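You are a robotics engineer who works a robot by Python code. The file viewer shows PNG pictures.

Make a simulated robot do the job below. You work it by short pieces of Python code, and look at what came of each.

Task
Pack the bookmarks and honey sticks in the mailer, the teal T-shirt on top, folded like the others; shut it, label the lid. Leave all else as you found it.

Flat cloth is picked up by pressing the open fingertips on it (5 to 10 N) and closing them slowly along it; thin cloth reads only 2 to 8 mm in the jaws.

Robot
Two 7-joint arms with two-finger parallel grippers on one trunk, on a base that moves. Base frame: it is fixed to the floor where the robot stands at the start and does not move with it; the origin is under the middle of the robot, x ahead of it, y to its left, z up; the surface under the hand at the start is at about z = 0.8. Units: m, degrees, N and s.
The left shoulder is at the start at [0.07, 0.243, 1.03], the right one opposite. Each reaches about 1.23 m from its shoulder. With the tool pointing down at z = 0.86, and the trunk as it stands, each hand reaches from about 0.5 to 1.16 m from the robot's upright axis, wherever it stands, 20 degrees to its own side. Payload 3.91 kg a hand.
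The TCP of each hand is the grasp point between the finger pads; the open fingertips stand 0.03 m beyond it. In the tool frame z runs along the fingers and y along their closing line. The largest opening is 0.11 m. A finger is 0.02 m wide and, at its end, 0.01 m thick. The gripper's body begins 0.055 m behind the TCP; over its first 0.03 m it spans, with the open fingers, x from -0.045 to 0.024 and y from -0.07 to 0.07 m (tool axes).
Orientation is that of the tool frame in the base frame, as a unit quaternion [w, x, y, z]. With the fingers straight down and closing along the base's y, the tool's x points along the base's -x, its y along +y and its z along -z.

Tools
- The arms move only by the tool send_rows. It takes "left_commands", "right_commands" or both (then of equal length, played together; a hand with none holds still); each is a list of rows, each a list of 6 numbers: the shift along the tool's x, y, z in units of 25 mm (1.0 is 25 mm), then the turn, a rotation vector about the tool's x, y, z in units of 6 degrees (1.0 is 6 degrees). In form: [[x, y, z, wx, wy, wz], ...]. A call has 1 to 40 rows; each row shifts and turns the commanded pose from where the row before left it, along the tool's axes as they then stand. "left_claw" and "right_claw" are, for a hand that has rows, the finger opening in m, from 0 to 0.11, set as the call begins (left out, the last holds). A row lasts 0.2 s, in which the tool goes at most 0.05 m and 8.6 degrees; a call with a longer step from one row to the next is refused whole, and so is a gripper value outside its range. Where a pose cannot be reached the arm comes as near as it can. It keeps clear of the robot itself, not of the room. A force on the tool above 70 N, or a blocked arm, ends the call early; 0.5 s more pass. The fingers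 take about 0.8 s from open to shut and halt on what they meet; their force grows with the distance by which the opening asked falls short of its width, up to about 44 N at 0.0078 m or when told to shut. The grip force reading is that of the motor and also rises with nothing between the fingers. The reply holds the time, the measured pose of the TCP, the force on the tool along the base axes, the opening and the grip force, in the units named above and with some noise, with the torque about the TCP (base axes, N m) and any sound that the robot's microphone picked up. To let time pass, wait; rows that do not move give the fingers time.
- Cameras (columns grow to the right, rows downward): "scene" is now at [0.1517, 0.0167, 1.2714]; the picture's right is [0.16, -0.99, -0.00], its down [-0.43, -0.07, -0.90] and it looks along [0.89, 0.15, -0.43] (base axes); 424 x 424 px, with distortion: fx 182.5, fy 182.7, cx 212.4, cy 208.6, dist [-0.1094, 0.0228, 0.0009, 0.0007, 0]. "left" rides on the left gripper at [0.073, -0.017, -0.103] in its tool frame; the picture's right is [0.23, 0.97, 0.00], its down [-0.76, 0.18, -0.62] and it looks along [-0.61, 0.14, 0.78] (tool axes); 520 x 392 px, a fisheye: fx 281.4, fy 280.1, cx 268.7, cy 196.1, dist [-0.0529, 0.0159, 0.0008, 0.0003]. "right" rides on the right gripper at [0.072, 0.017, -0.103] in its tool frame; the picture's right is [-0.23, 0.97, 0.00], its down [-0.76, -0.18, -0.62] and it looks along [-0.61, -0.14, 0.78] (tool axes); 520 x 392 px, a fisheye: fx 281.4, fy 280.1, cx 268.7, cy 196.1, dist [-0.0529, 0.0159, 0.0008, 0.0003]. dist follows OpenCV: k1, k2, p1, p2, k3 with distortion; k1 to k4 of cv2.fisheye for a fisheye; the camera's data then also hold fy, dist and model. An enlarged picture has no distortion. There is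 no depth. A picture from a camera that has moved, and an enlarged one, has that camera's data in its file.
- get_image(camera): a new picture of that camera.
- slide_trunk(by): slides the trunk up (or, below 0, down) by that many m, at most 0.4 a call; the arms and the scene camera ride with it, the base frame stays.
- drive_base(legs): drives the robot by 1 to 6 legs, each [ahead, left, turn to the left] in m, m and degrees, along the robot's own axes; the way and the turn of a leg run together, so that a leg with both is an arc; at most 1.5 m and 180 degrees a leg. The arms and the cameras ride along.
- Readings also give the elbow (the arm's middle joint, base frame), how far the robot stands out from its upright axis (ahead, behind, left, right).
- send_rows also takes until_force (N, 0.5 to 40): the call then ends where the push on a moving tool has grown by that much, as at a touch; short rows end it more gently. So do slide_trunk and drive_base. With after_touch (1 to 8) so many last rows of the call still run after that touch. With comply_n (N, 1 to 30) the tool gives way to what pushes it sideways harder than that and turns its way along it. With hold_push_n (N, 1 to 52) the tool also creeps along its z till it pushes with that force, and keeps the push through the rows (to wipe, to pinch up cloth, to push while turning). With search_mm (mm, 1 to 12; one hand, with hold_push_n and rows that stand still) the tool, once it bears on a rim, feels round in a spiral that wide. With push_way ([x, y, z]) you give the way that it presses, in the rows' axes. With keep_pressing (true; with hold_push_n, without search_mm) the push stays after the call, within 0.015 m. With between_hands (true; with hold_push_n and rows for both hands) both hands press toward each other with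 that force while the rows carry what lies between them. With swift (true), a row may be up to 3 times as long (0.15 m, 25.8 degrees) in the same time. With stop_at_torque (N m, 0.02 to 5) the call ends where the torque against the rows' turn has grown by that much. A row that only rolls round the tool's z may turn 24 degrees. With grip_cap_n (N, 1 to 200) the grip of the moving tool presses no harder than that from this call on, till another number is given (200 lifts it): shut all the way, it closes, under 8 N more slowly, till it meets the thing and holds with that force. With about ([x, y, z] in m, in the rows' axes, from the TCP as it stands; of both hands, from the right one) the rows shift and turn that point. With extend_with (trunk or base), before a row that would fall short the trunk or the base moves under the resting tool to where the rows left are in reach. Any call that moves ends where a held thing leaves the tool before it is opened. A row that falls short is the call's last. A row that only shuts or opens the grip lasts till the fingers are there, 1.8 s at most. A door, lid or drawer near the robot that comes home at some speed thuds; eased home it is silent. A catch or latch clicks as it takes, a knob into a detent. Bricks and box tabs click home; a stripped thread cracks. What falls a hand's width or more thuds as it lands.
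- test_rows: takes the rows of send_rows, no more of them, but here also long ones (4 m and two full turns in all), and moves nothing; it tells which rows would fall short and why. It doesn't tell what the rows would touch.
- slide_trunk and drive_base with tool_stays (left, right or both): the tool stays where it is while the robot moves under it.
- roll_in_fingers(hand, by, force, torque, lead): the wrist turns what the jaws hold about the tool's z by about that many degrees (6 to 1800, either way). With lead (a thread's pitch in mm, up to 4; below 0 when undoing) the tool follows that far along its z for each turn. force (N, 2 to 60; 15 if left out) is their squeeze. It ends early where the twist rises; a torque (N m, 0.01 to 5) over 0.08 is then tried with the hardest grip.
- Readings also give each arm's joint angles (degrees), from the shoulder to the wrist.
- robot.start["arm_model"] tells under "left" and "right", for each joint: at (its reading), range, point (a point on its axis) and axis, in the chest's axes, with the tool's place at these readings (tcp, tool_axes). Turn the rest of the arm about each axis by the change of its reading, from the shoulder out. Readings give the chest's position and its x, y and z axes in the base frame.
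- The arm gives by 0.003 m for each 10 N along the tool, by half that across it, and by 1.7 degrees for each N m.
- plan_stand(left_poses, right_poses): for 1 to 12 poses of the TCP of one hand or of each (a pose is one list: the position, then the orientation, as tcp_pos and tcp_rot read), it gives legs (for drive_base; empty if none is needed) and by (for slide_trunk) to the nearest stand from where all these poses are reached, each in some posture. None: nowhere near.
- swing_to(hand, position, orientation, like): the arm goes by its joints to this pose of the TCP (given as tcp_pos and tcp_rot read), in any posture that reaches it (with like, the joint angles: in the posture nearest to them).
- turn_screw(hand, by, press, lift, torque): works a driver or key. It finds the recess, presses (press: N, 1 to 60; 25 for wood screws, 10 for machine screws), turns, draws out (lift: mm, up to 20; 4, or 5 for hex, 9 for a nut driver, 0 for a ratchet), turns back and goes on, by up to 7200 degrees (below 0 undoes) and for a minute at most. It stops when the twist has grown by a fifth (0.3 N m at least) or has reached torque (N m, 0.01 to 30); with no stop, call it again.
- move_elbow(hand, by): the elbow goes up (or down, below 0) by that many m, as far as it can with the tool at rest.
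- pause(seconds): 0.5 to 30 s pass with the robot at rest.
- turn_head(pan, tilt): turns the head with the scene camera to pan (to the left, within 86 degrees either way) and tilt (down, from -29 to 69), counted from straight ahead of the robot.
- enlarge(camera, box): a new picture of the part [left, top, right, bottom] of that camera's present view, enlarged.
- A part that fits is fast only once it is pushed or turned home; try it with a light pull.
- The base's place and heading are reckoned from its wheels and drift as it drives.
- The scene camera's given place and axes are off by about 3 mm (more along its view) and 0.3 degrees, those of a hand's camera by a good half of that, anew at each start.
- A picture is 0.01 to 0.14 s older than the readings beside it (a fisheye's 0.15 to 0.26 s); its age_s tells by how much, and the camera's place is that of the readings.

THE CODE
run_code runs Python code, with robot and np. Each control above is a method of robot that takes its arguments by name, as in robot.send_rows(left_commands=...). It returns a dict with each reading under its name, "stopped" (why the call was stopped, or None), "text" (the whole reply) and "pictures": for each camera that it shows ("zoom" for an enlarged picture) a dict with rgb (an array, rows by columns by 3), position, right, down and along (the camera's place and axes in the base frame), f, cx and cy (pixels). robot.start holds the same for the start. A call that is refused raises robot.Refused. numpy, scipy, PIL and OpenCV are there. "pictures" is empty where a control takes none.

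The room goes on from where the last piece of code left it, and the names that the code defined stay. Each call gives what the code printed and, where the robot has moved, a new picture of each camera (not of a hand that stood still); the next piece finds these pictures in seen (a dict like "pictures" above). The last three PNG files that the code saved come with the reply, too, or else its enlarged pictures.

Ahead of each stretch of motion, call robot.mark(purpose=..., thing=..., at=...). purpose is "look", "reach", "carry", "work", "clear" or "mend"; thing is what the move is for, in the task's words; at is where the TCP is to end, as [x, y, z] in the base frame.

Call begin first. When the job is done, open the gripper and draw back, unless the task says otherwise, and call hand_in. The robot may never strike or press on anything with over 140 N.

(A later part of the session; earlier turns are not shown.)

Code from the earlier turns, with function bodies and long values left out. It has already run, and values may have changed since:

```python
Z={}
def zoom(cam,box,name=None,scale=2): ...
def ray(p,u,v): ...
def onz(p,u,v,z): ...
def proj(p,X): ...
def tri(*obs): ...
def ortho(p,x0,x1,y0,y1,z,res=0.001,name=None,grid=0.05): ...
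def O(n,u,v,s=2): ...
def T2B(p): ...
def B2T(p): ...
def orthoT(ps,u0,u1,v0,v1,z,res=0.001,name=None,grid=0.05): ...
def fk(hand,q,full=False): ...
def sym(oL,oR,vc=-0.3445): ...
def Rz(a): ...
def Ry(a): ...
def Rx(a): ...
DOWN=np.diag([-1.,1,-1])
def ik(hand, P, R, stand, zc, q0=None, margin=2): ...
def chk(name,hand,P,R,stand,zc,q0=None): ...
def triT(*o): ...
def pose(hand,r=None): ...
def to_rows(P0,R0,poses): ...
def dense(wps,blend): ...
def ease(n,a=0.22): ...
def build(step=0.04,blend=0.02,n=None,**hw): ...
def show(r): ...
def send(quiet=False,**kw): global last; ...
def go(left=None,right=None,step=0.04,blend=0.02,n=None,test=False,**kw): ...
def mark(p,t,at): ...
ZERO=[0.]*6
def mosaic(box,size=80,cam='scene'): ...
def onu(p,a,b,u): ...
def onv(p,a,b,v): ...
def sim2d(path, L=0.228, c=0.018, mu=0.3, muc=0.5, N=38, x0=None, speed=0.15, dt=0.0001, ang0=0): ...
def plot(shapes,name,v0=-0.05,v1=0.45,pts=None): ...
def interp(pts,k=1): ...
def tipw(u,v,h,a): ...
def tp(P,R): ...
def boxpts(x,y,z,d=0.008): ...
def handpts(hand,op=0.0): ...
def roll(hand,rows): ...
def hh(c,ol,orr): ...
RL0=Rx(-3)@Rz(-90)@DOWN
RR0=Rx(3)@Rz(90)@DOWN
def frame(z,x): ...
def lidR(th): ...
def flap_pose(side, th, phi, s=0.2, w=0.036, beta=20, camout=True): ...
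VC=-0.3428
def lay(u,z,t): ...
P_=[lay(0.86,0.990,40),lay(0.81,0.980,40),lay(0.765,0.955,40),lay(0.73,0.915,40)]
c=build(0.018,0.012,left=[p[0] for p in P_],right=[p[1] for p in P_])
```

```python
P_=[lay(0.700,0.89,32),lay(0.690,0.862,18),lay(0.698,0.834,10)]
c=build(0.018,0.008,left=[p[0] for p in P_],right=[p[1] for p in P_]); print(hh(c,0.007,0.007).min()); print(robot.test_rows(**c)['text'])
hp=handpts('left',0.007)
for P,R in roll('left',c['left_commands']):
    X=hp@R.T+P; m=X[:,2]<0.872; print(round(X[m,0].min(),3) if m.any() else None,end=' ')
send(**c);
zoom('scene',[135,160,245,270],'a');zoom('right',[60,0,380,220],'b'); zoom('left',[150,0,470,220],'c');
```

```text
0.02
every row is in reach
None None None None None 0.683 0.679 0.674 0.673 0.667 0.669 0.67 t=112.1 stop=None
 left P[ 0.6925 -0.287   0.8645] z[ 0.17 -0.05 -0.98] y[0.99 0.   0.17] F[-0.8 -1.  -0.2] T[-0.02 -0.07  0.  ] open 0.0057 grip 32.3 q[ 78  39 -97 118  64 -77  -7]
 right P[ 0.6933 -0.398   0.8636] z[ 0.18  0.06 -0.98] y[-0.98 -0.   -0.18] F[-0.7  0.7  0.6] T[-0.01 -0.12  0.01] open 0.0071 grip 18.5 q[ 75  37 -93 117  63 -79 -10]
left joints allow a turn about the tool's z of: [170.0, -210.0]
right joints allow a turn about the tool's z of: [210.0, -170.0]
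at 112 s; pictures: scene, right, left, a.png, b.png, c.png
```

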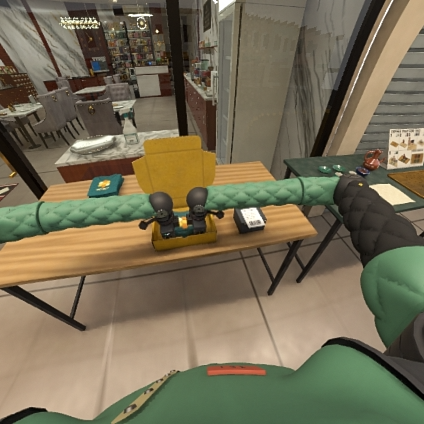

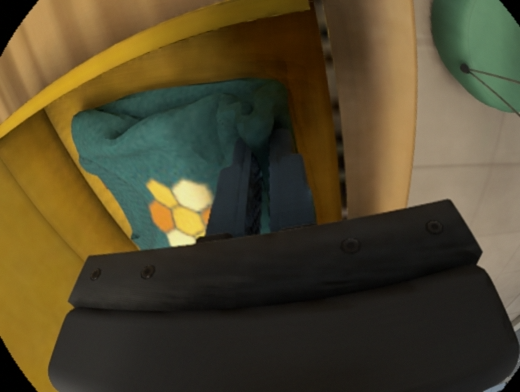

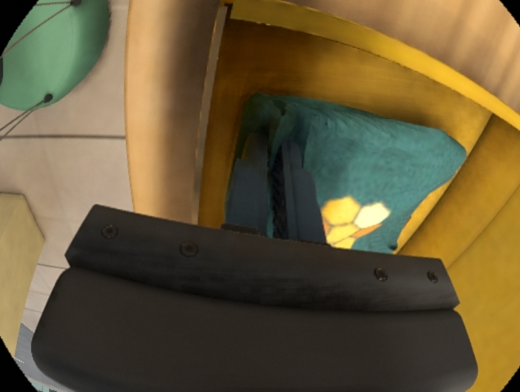

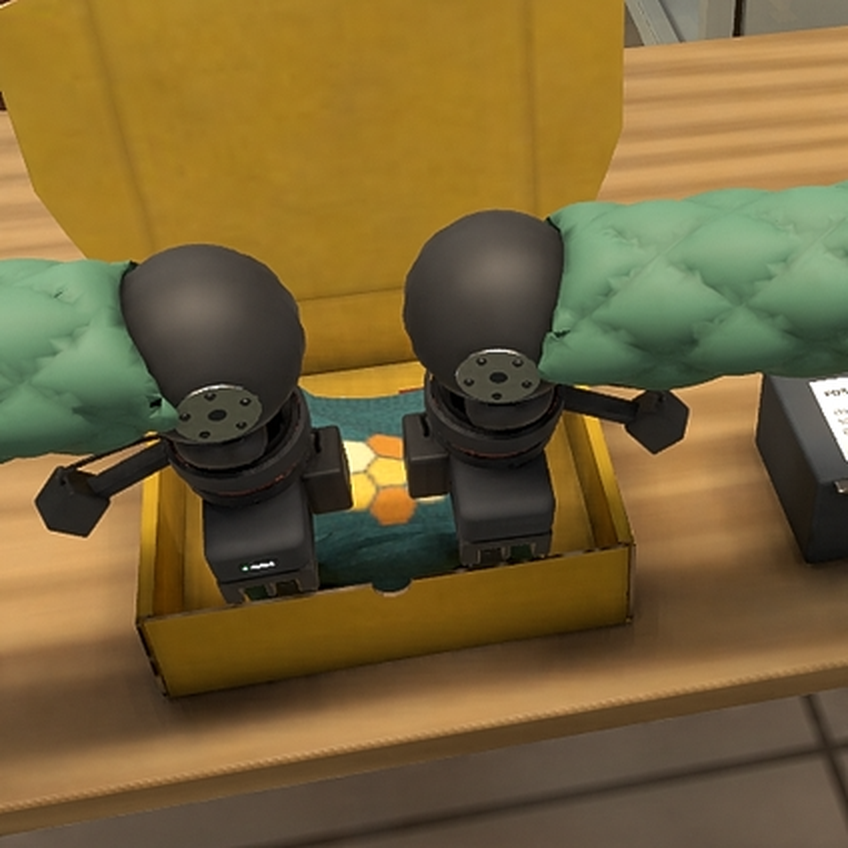

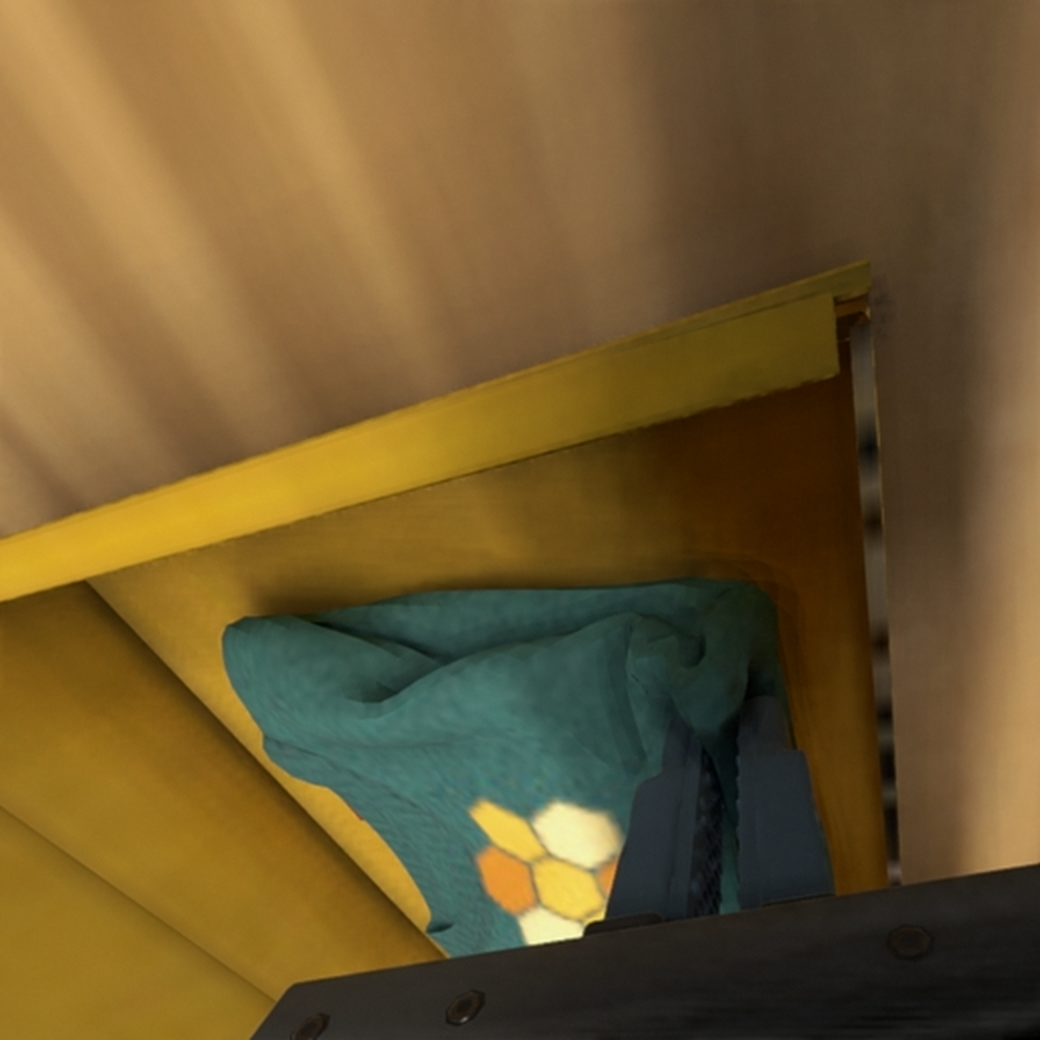

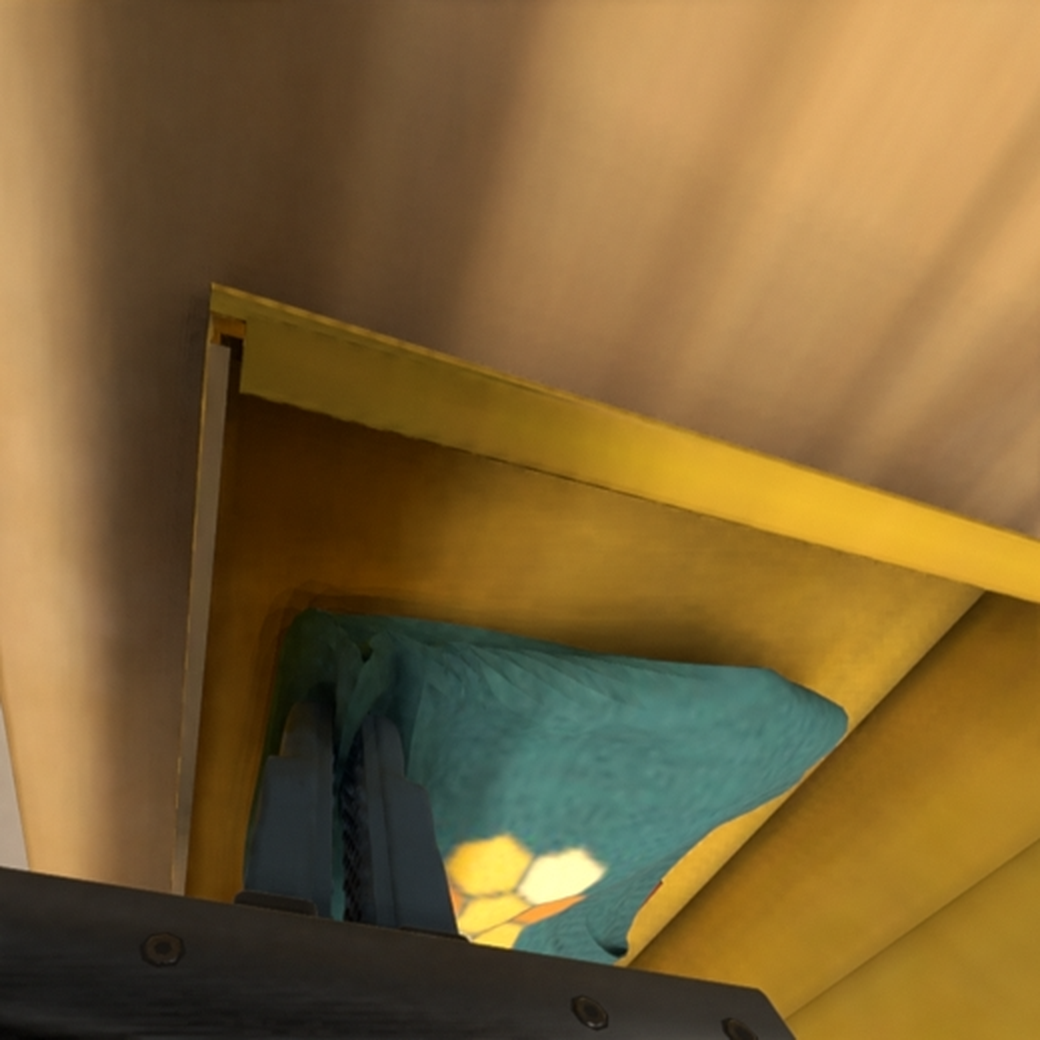

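```python
P_=[lay(0.696,0.860,24),lay(0.693,0.873,48)]
c=build(0.03,0.006,left=[p[0] for p in P_],right=[p[1] for p in P_]); print(hh(c,0.007,0.007).min()); print(robot.test_rows(**c)['text'])
ok=True
for P,R in roll('left',c['left_commands']):
    X=hp@R.T+P; m=(X[:,2]<0.870)&(X[:,0]>0.59); print(round(X[m,0].min(),3) if m.any() else None,end=' '); ok&=(not m.any()) or X[m,0].min()>0.664
assert ok
send(**c);
mark('clear','teal T-shirt',[0.65,-0.288,0.93])
P_=[lay(0.690,0.880,48),lay(0.672,0.905,45)]
go(left=[p[0] for p in P_],right=[p[1] for p in P_],n=5,blend=0.003,left_claw=0.026,right_claw=0.026);
zoom('right',[60,0,380,220],'b'); zoom('left',[150,0,470,220],'c');
```

```text
0.023
every row is in reach
0.669 0.668 0.676 0.676 0.677 0.676 0.675 0.678 0.677 t=114.6 stop=None
 left P[ 0.6719 -0.2866  0.8938] z[ 0.75 -0.05 -0.66] y[ 0.67 -0.    0.75] F[-0.1 -0.2 -0.6] T[-0.01  0.09 -0.02] open 0.0057 grip 31.3 q[  76   40 -104  131   17  -85   11]
 right P[ 0.6703 -0.3996  0.8933] z[ 0.74  0.05 -0.67] y[-0.67 -0.01 -0.74] F[-1.1 -0.1 -0.4] T[0.02 0.02 0.03] open 0.0069 grip 18.2 q[  73   39 -100  130   18  -84    7]
left joints allow a turn about the tool's z of: [220.0, -250.0]
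right joints allow a turn about the tool's z of: [250.0, -220.0]
t=116.0 stop=None
 left P[ 0.6491 -0.2869  0.9247] z[ 0.71 -0.06 -0.71] y[0.71 0.   0.71] F[-0.5 -0.2 -0.5] T[0.01 0.01 0.  ] open 0.0254 grip 0.1 q[  78   41 -101  134   24  -87   10]
 right P[ 0.6508 -0.398   0.9252] z[ 0.71  0.05 -0.7 ] y[-0.7   0.01 -0.71] F[-0.4 -0.5 -0.3] T[ 0.04  0.03 -0.04] open 0.0259 grip 0.1 q[ 75  39 -98 133  23 -87   7]
left joints allow a turn about the tool's z of: [220.0, -250.0]
right joints allow a turn about the tool's z of: [250.0, -220.0]
at 116 s; pictures: scene, right, left, b.png, c.png
```

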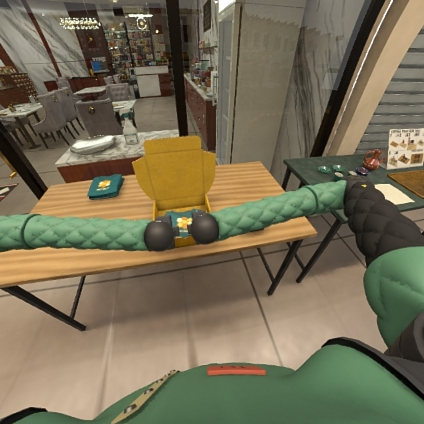

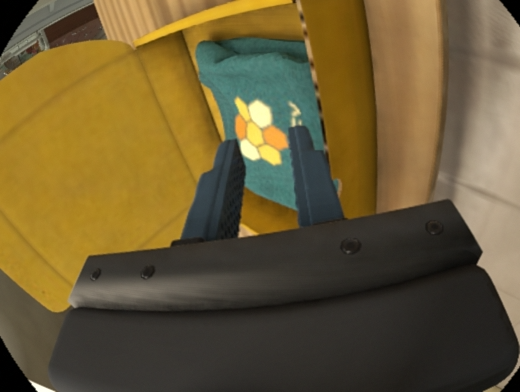

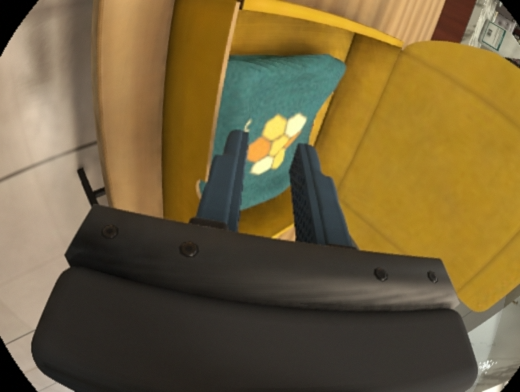

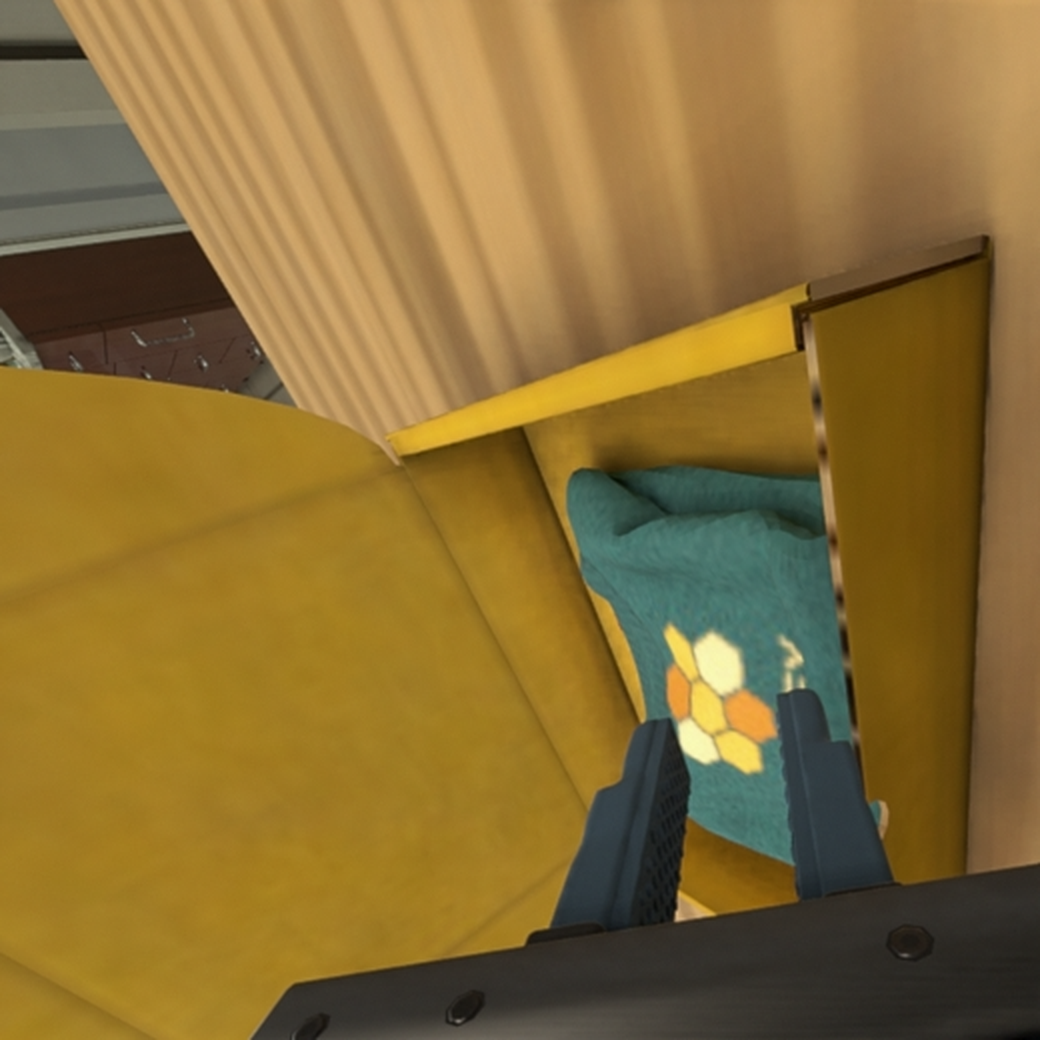

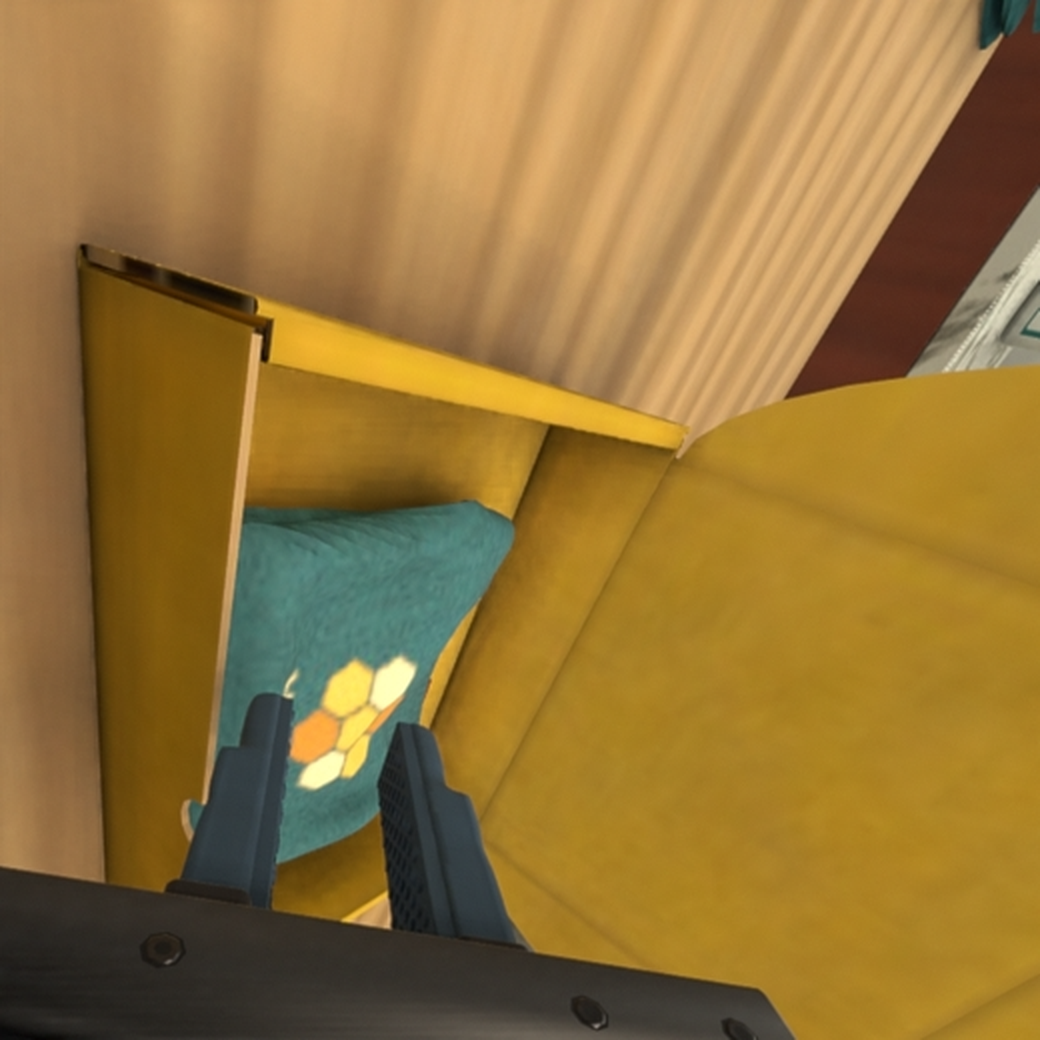

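```python
RLv=Rz(-90)@DOWN; RRv=Rz(90)@DOWN
mark('reach','mailer lid',[0.78,VC+0.15,1.08])
go(left=[tp([0.76,VC+0.14,1.04],Rx(-8)@RLv)],right=[tp([0.76,VC-0.14,1.04],Rx(8)@RRv)],left_claw=0.04,right_claw=0.04);
zoom('scene',[145,170,235,260],'a');
zoom('left',[110,40,400,260],'c');zoom('right',[110,40,400,260],'b');
```

```text
t=118.6 stop=None
 left P[ 0.7625 -0.2     1.0702] z[-0.   -0.14 -0.99] y[ 1.  0. -0.] F[ 0.1 -0.1  0. ] T[ 0.    0.01 -0.03] open 0.0395 grip 0.0 q[ 90  47 -87 111  94 -86 -25]
 right P[ 0.7621 -0.4849  1.0686] z[-0.    0.14 -0.99] y[-1. -0.  0.] F[ 0.2 -0.1 -0.6] T[ 0.03 -0.01  0.  ] open 0.0402 grip 0.1 q[ 86  44 -83 110  92 -88 -26]
left joints allow a turn about the tool's z of: [140.0, -200.0]
right joints allow a turn about the tool's z of: [200.0, -140.0]
at 119 s; pictures: scene, right, left, a.png, c.png, b.png
```

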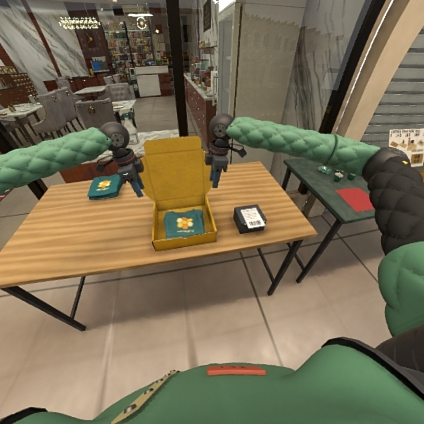

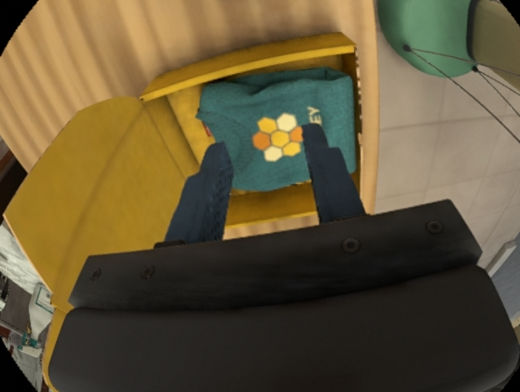

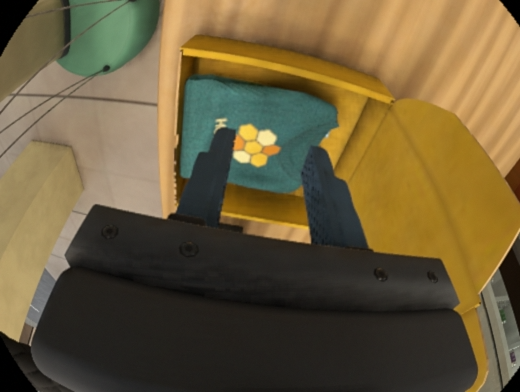

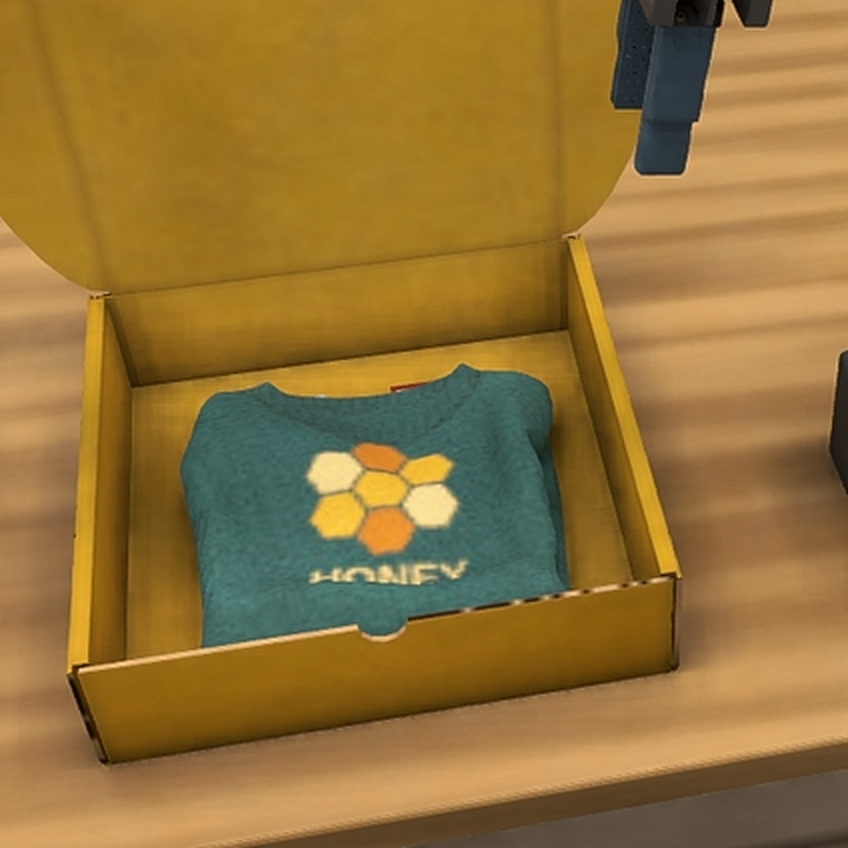

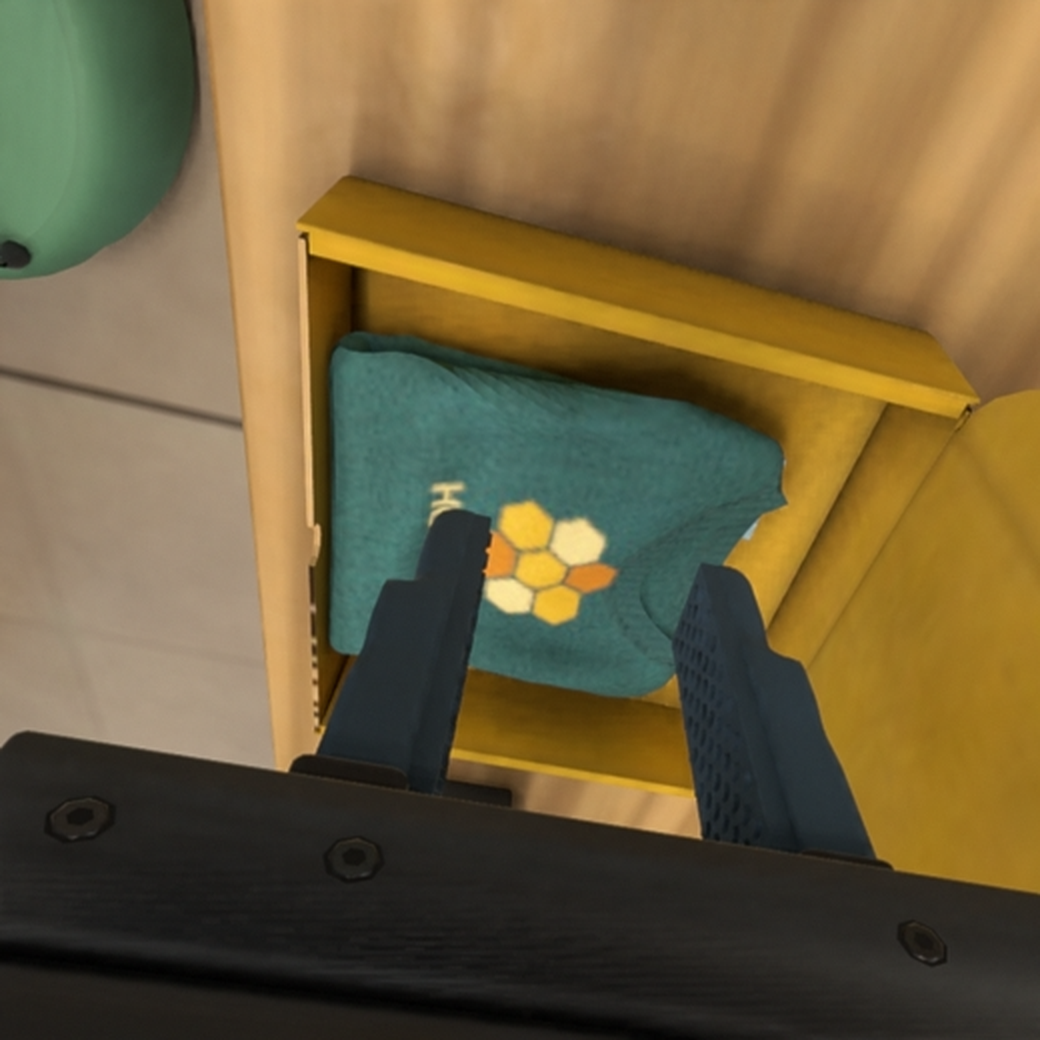

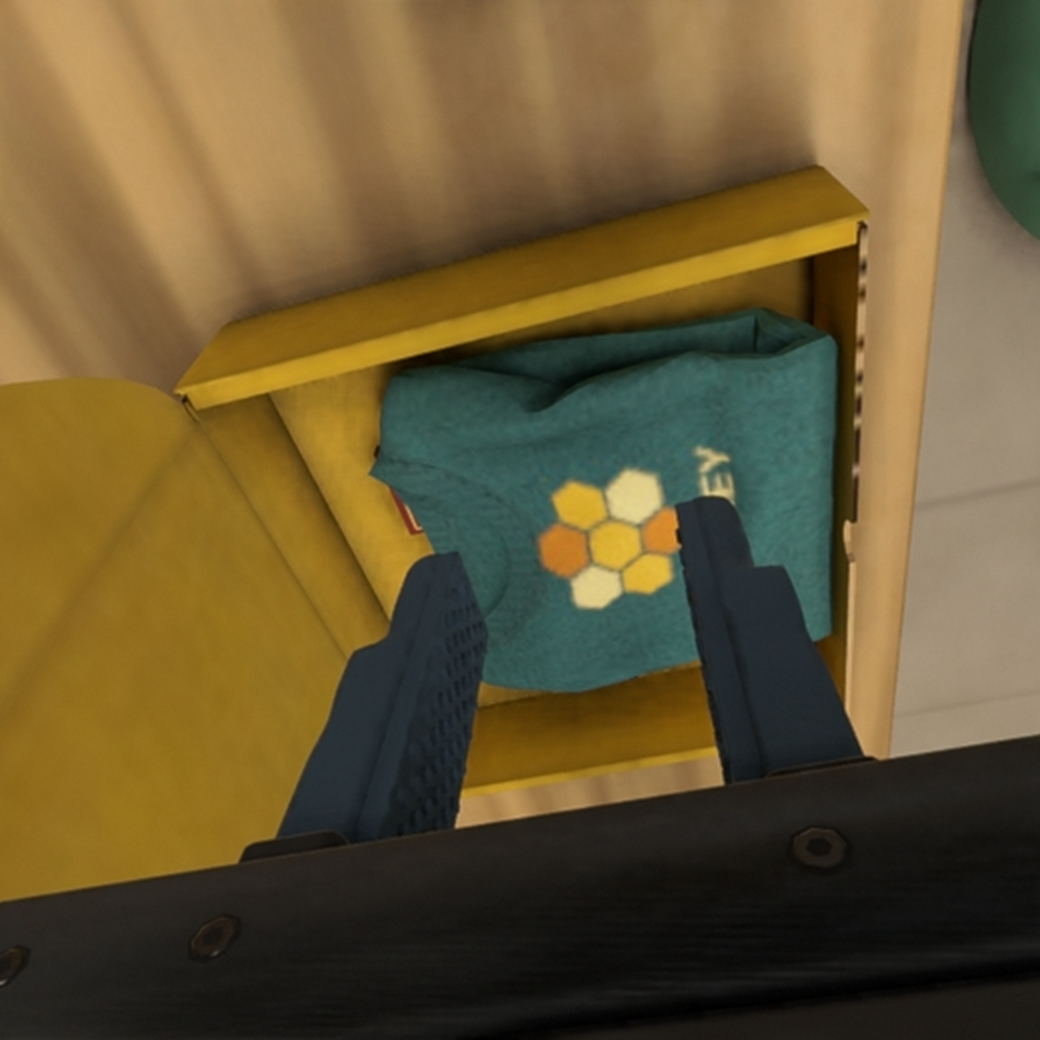

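```python
print('collar L',triT(O('c',788,503),O('a',268,383)))
print('collar R',triT(O('b',370,472),O('a',462,364)))
print('print centre',triT(O('c',541,569),O('b',616,545),O('a',381,488)))
print('fold L',triT(O('c',334,350),O('b',829,636)),'fold R',triT(O('c',332,648),O('b',834,340)))
print('H',triT(O('c',462,485),O('a',312,571)),'Y',triT(O('b',697,449),O('a',466,561)))
print('shoulder L',B2T(onz(*O('c',775,445),0.83)),'R',B2T(onz(*O('b',392,378),0.825)))
orthoT([Z['a']],0.62,0.96,-0.51,-0.17,0.832,res=0.0004,name='o1');
orthoT([Z['b']],0.62,0.96,-0.51,-0.17,0.832,res=0.0004,name='o2');
```

```text
collar L (array([ 0.8788, -0.2923,  0.8195]), [0.0002, 0.0002])
collar R (array([ 0.8803, -0.4006,  0.8119]), [0.0015, 0.0015])
print centre (array([ 0.767 , -0.3476,  0.8392]), [0.0015, 0.0012, 0.0012])
fold L (array([ 0.6629, -0.2601,  0.84  ]), [0.0004, 0.0004]) fold R (array([ 0.6621, -0.4265,  0.8432]), [0.0006, 0.0006])
H (array([ 0.7207, -0.3098,  0.8389]), [0.0, 0.0]) Y (array([ 0.7216, -0.3835,  0.828 ]), [0.0005, 0.0005])
shoulder L [ 0.8566 -0.2602  0.83  ] R [ 0.8465 -0.4477  0.825 ]
at 119 s; pictures: o1.png, o2.png
```

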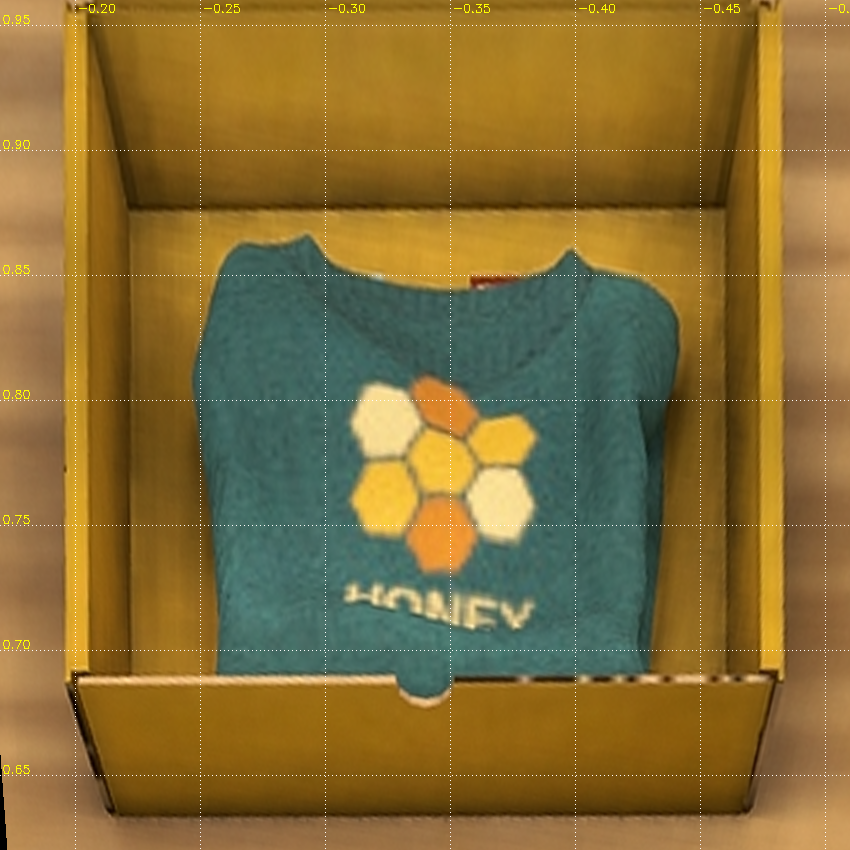

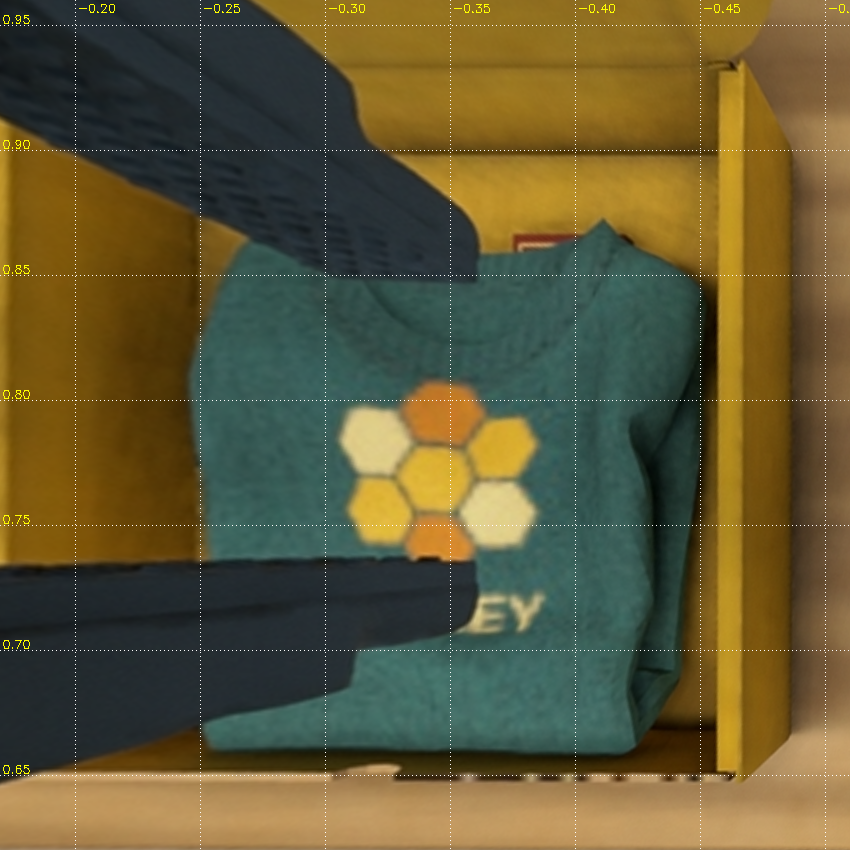

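```python
def lay2(u,z,t,d=0.056): return tp([u,VC-0.002+d,z],Ry(-t)@RL0),tp([u,VC-0.002-d,z],Ry(-t)@RR0)
P_=[lay2(0.815,0.88,16,0.062),lay2(0.820,0.826,16,0.058)]
c=build(0.035,0.012,left=[p[0] for p in P_],right=[p[1] for p in P_]); print(hh(c,0.007,0.007).min())
mark('reach','teal T-shirt',lay2(0.82,0.82,16)[0][0])
send(**c,left_claw=0.004,right_claw=0.004)
P,R=pose('left')
send(left_commands=[ZERO]*5,right_commands=[ZERO]*5,hold_push_n=3);
zoom('left',[110,0,470,260],'c');zoom('right',[60,0,420,260],'b');
```

```text
0.03
t=120.9 stop=None
 left P[ 0.8104 -0.2861  0.8538] z[ 0.27 -0.05 -0.96] y[ 0.96 -0.01  0.27] F[0.7 0.4 2.1] T[-0.01  0.03 -0.01] open 0.0030 grip 0.0 q[ 80  36 -98 105  62 -71 -14]
 right P[ 0.8094 -0.4055  0.8569] z[ 0.28  0.05 -0.96] y[-0.96 -0.   -0.28] F[ 0.3 -0.1  0.1] T[ 0.   -0.03  0.  ] open 0.0037 grip 0.1 q[ 76  34 -94 104  61 -74 -18]
left joints allow a turn about the tool's z of: [170.0, -250.0]
right joints allow a turn about the tool's z of: [250.0, -160.0]
t=122.1 stop=None
 left P[ 0.8101 -0.2855  0.8537] z[ 0.28 -0.05 -0.96] y[ 0.96 -0.    0.28] F[ 0.3 -0.4  3.6] T[-0.03 -0.03  0.  ] open 0.0030 grip 0.0 q[ 79  36 -98 105  62 -71 -14]
 right P[ 0.8116 -0.4059  0.8536] z[ 0.28  0.05 -0.96] y[-0.96 -0.   -0.28] F[-0.7  0.8  1.3] T[-0.    0.02 -0.01] open 0.0038 grip 0.0 q[ 76  34 -94 103  61 -74 -18]
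left joints allow a turn about the tool's z of: [170.0, -250.0]
right joints allow a turn about the tool's z of: [250.0, -160.0]
at 122 s; pictures: scene, right, left, c.png, b.png
```

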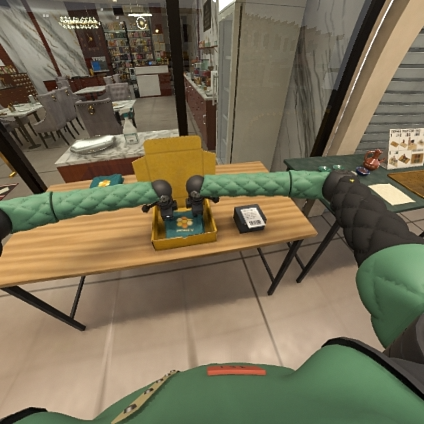

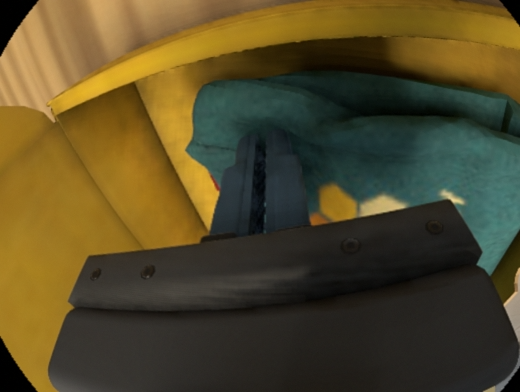

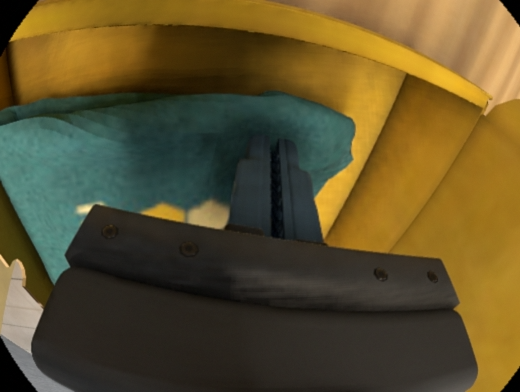

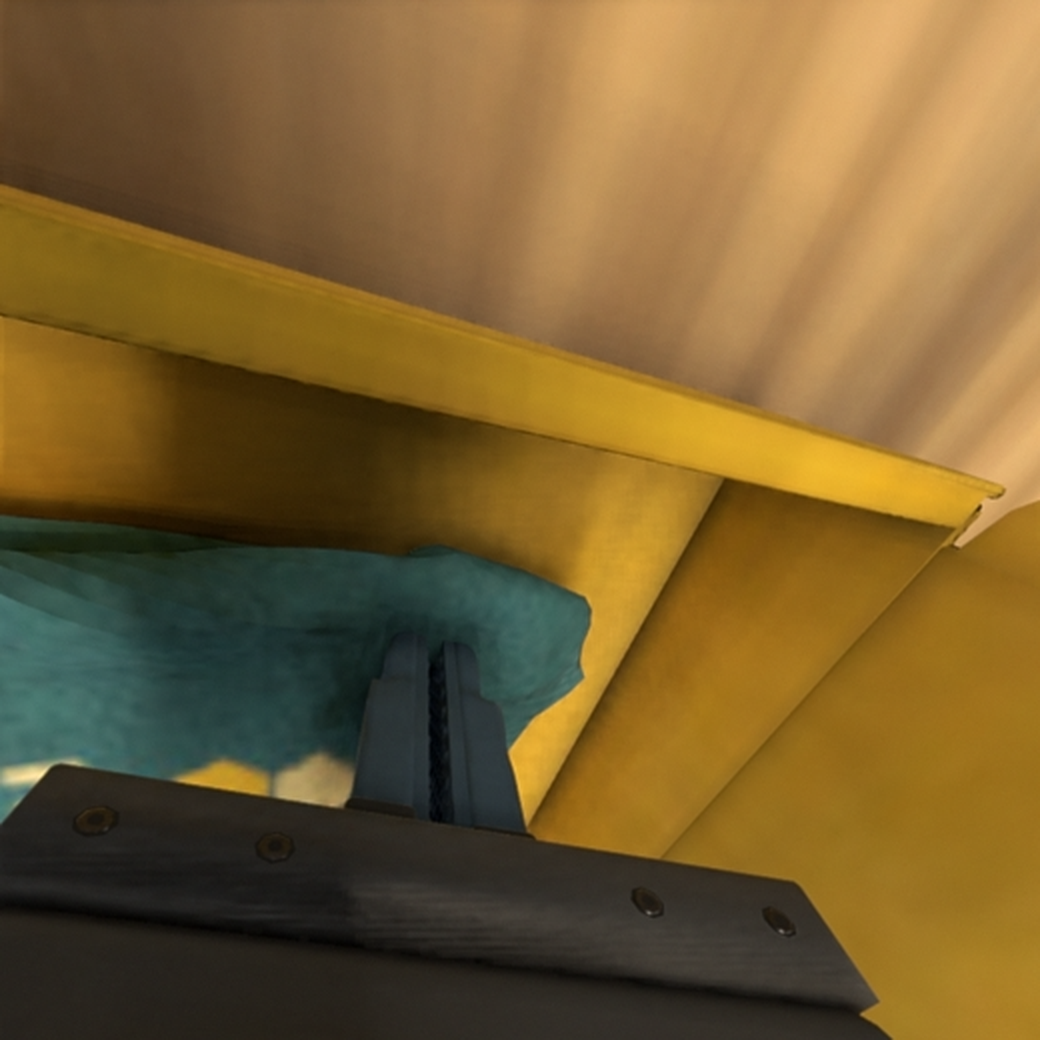

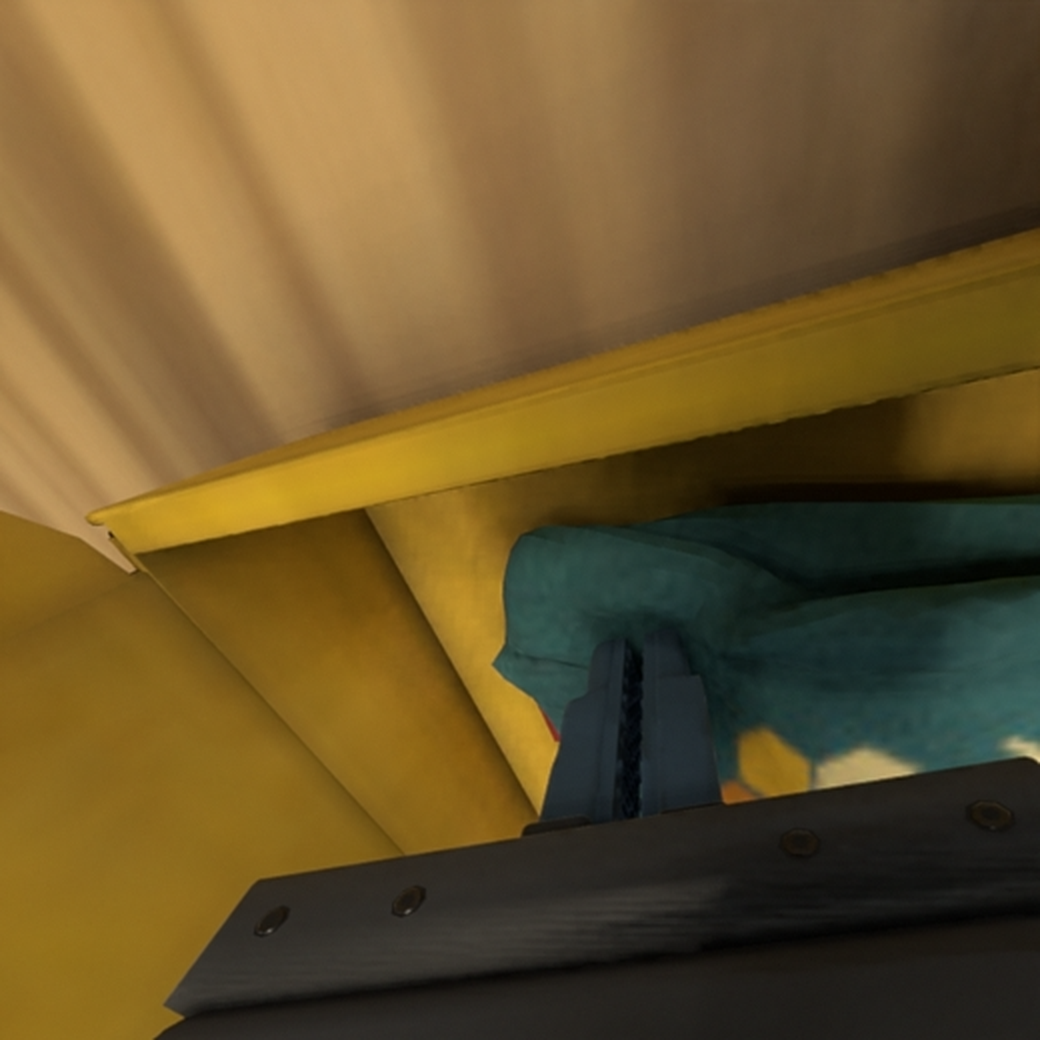

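```python
Pl,Rl=pose('left');Pr,Rr=pose('right')
mark('work','teal T-shirt',Pl+[0.025,0,0])
go(left=[(Pl+[0.025,-0.002,0],Rl)],right=[(Pr+[0.027,0.005,-0.001],Rr)],n=7,hold_push_n=2);
zoom('left',[30,0,470,260],'c');zoom('right',[60,0,500,260],'b');zoom('scene',[145,170,235,260],'a');
```

```text
t=124.1 stop=None
 left P[ 0.8334 -0.287   0.8568] z[ 0.28 -0.05 -0.96] y[ 0.96 -0.01  0.28] F[-0.6  0.6  0.8] T[-0.02  0.01  0.  ] open 0.0032 grip 0.2 q[ 80  35 -97 102  64 -71 -17]
 right P[ 0.8362 -0.4014  0.8549] z[ 0.28  0.05 -0.96] y[-0.96 -0.   -0.28] F[-1.1 -0.2  1.4] T[-0.    0.02  0.01] open 0.0038 grip 0.1 q[ 76  32 -93 100  62 -73 -20]
left joints allow a turn about the tool's z of: [160.0, -250.0]
right joints allow a turn about the tool's z of: [250.0, -160.0]
at 124 s; pictures: scene, right, left, c.png, b.png, a.png
```

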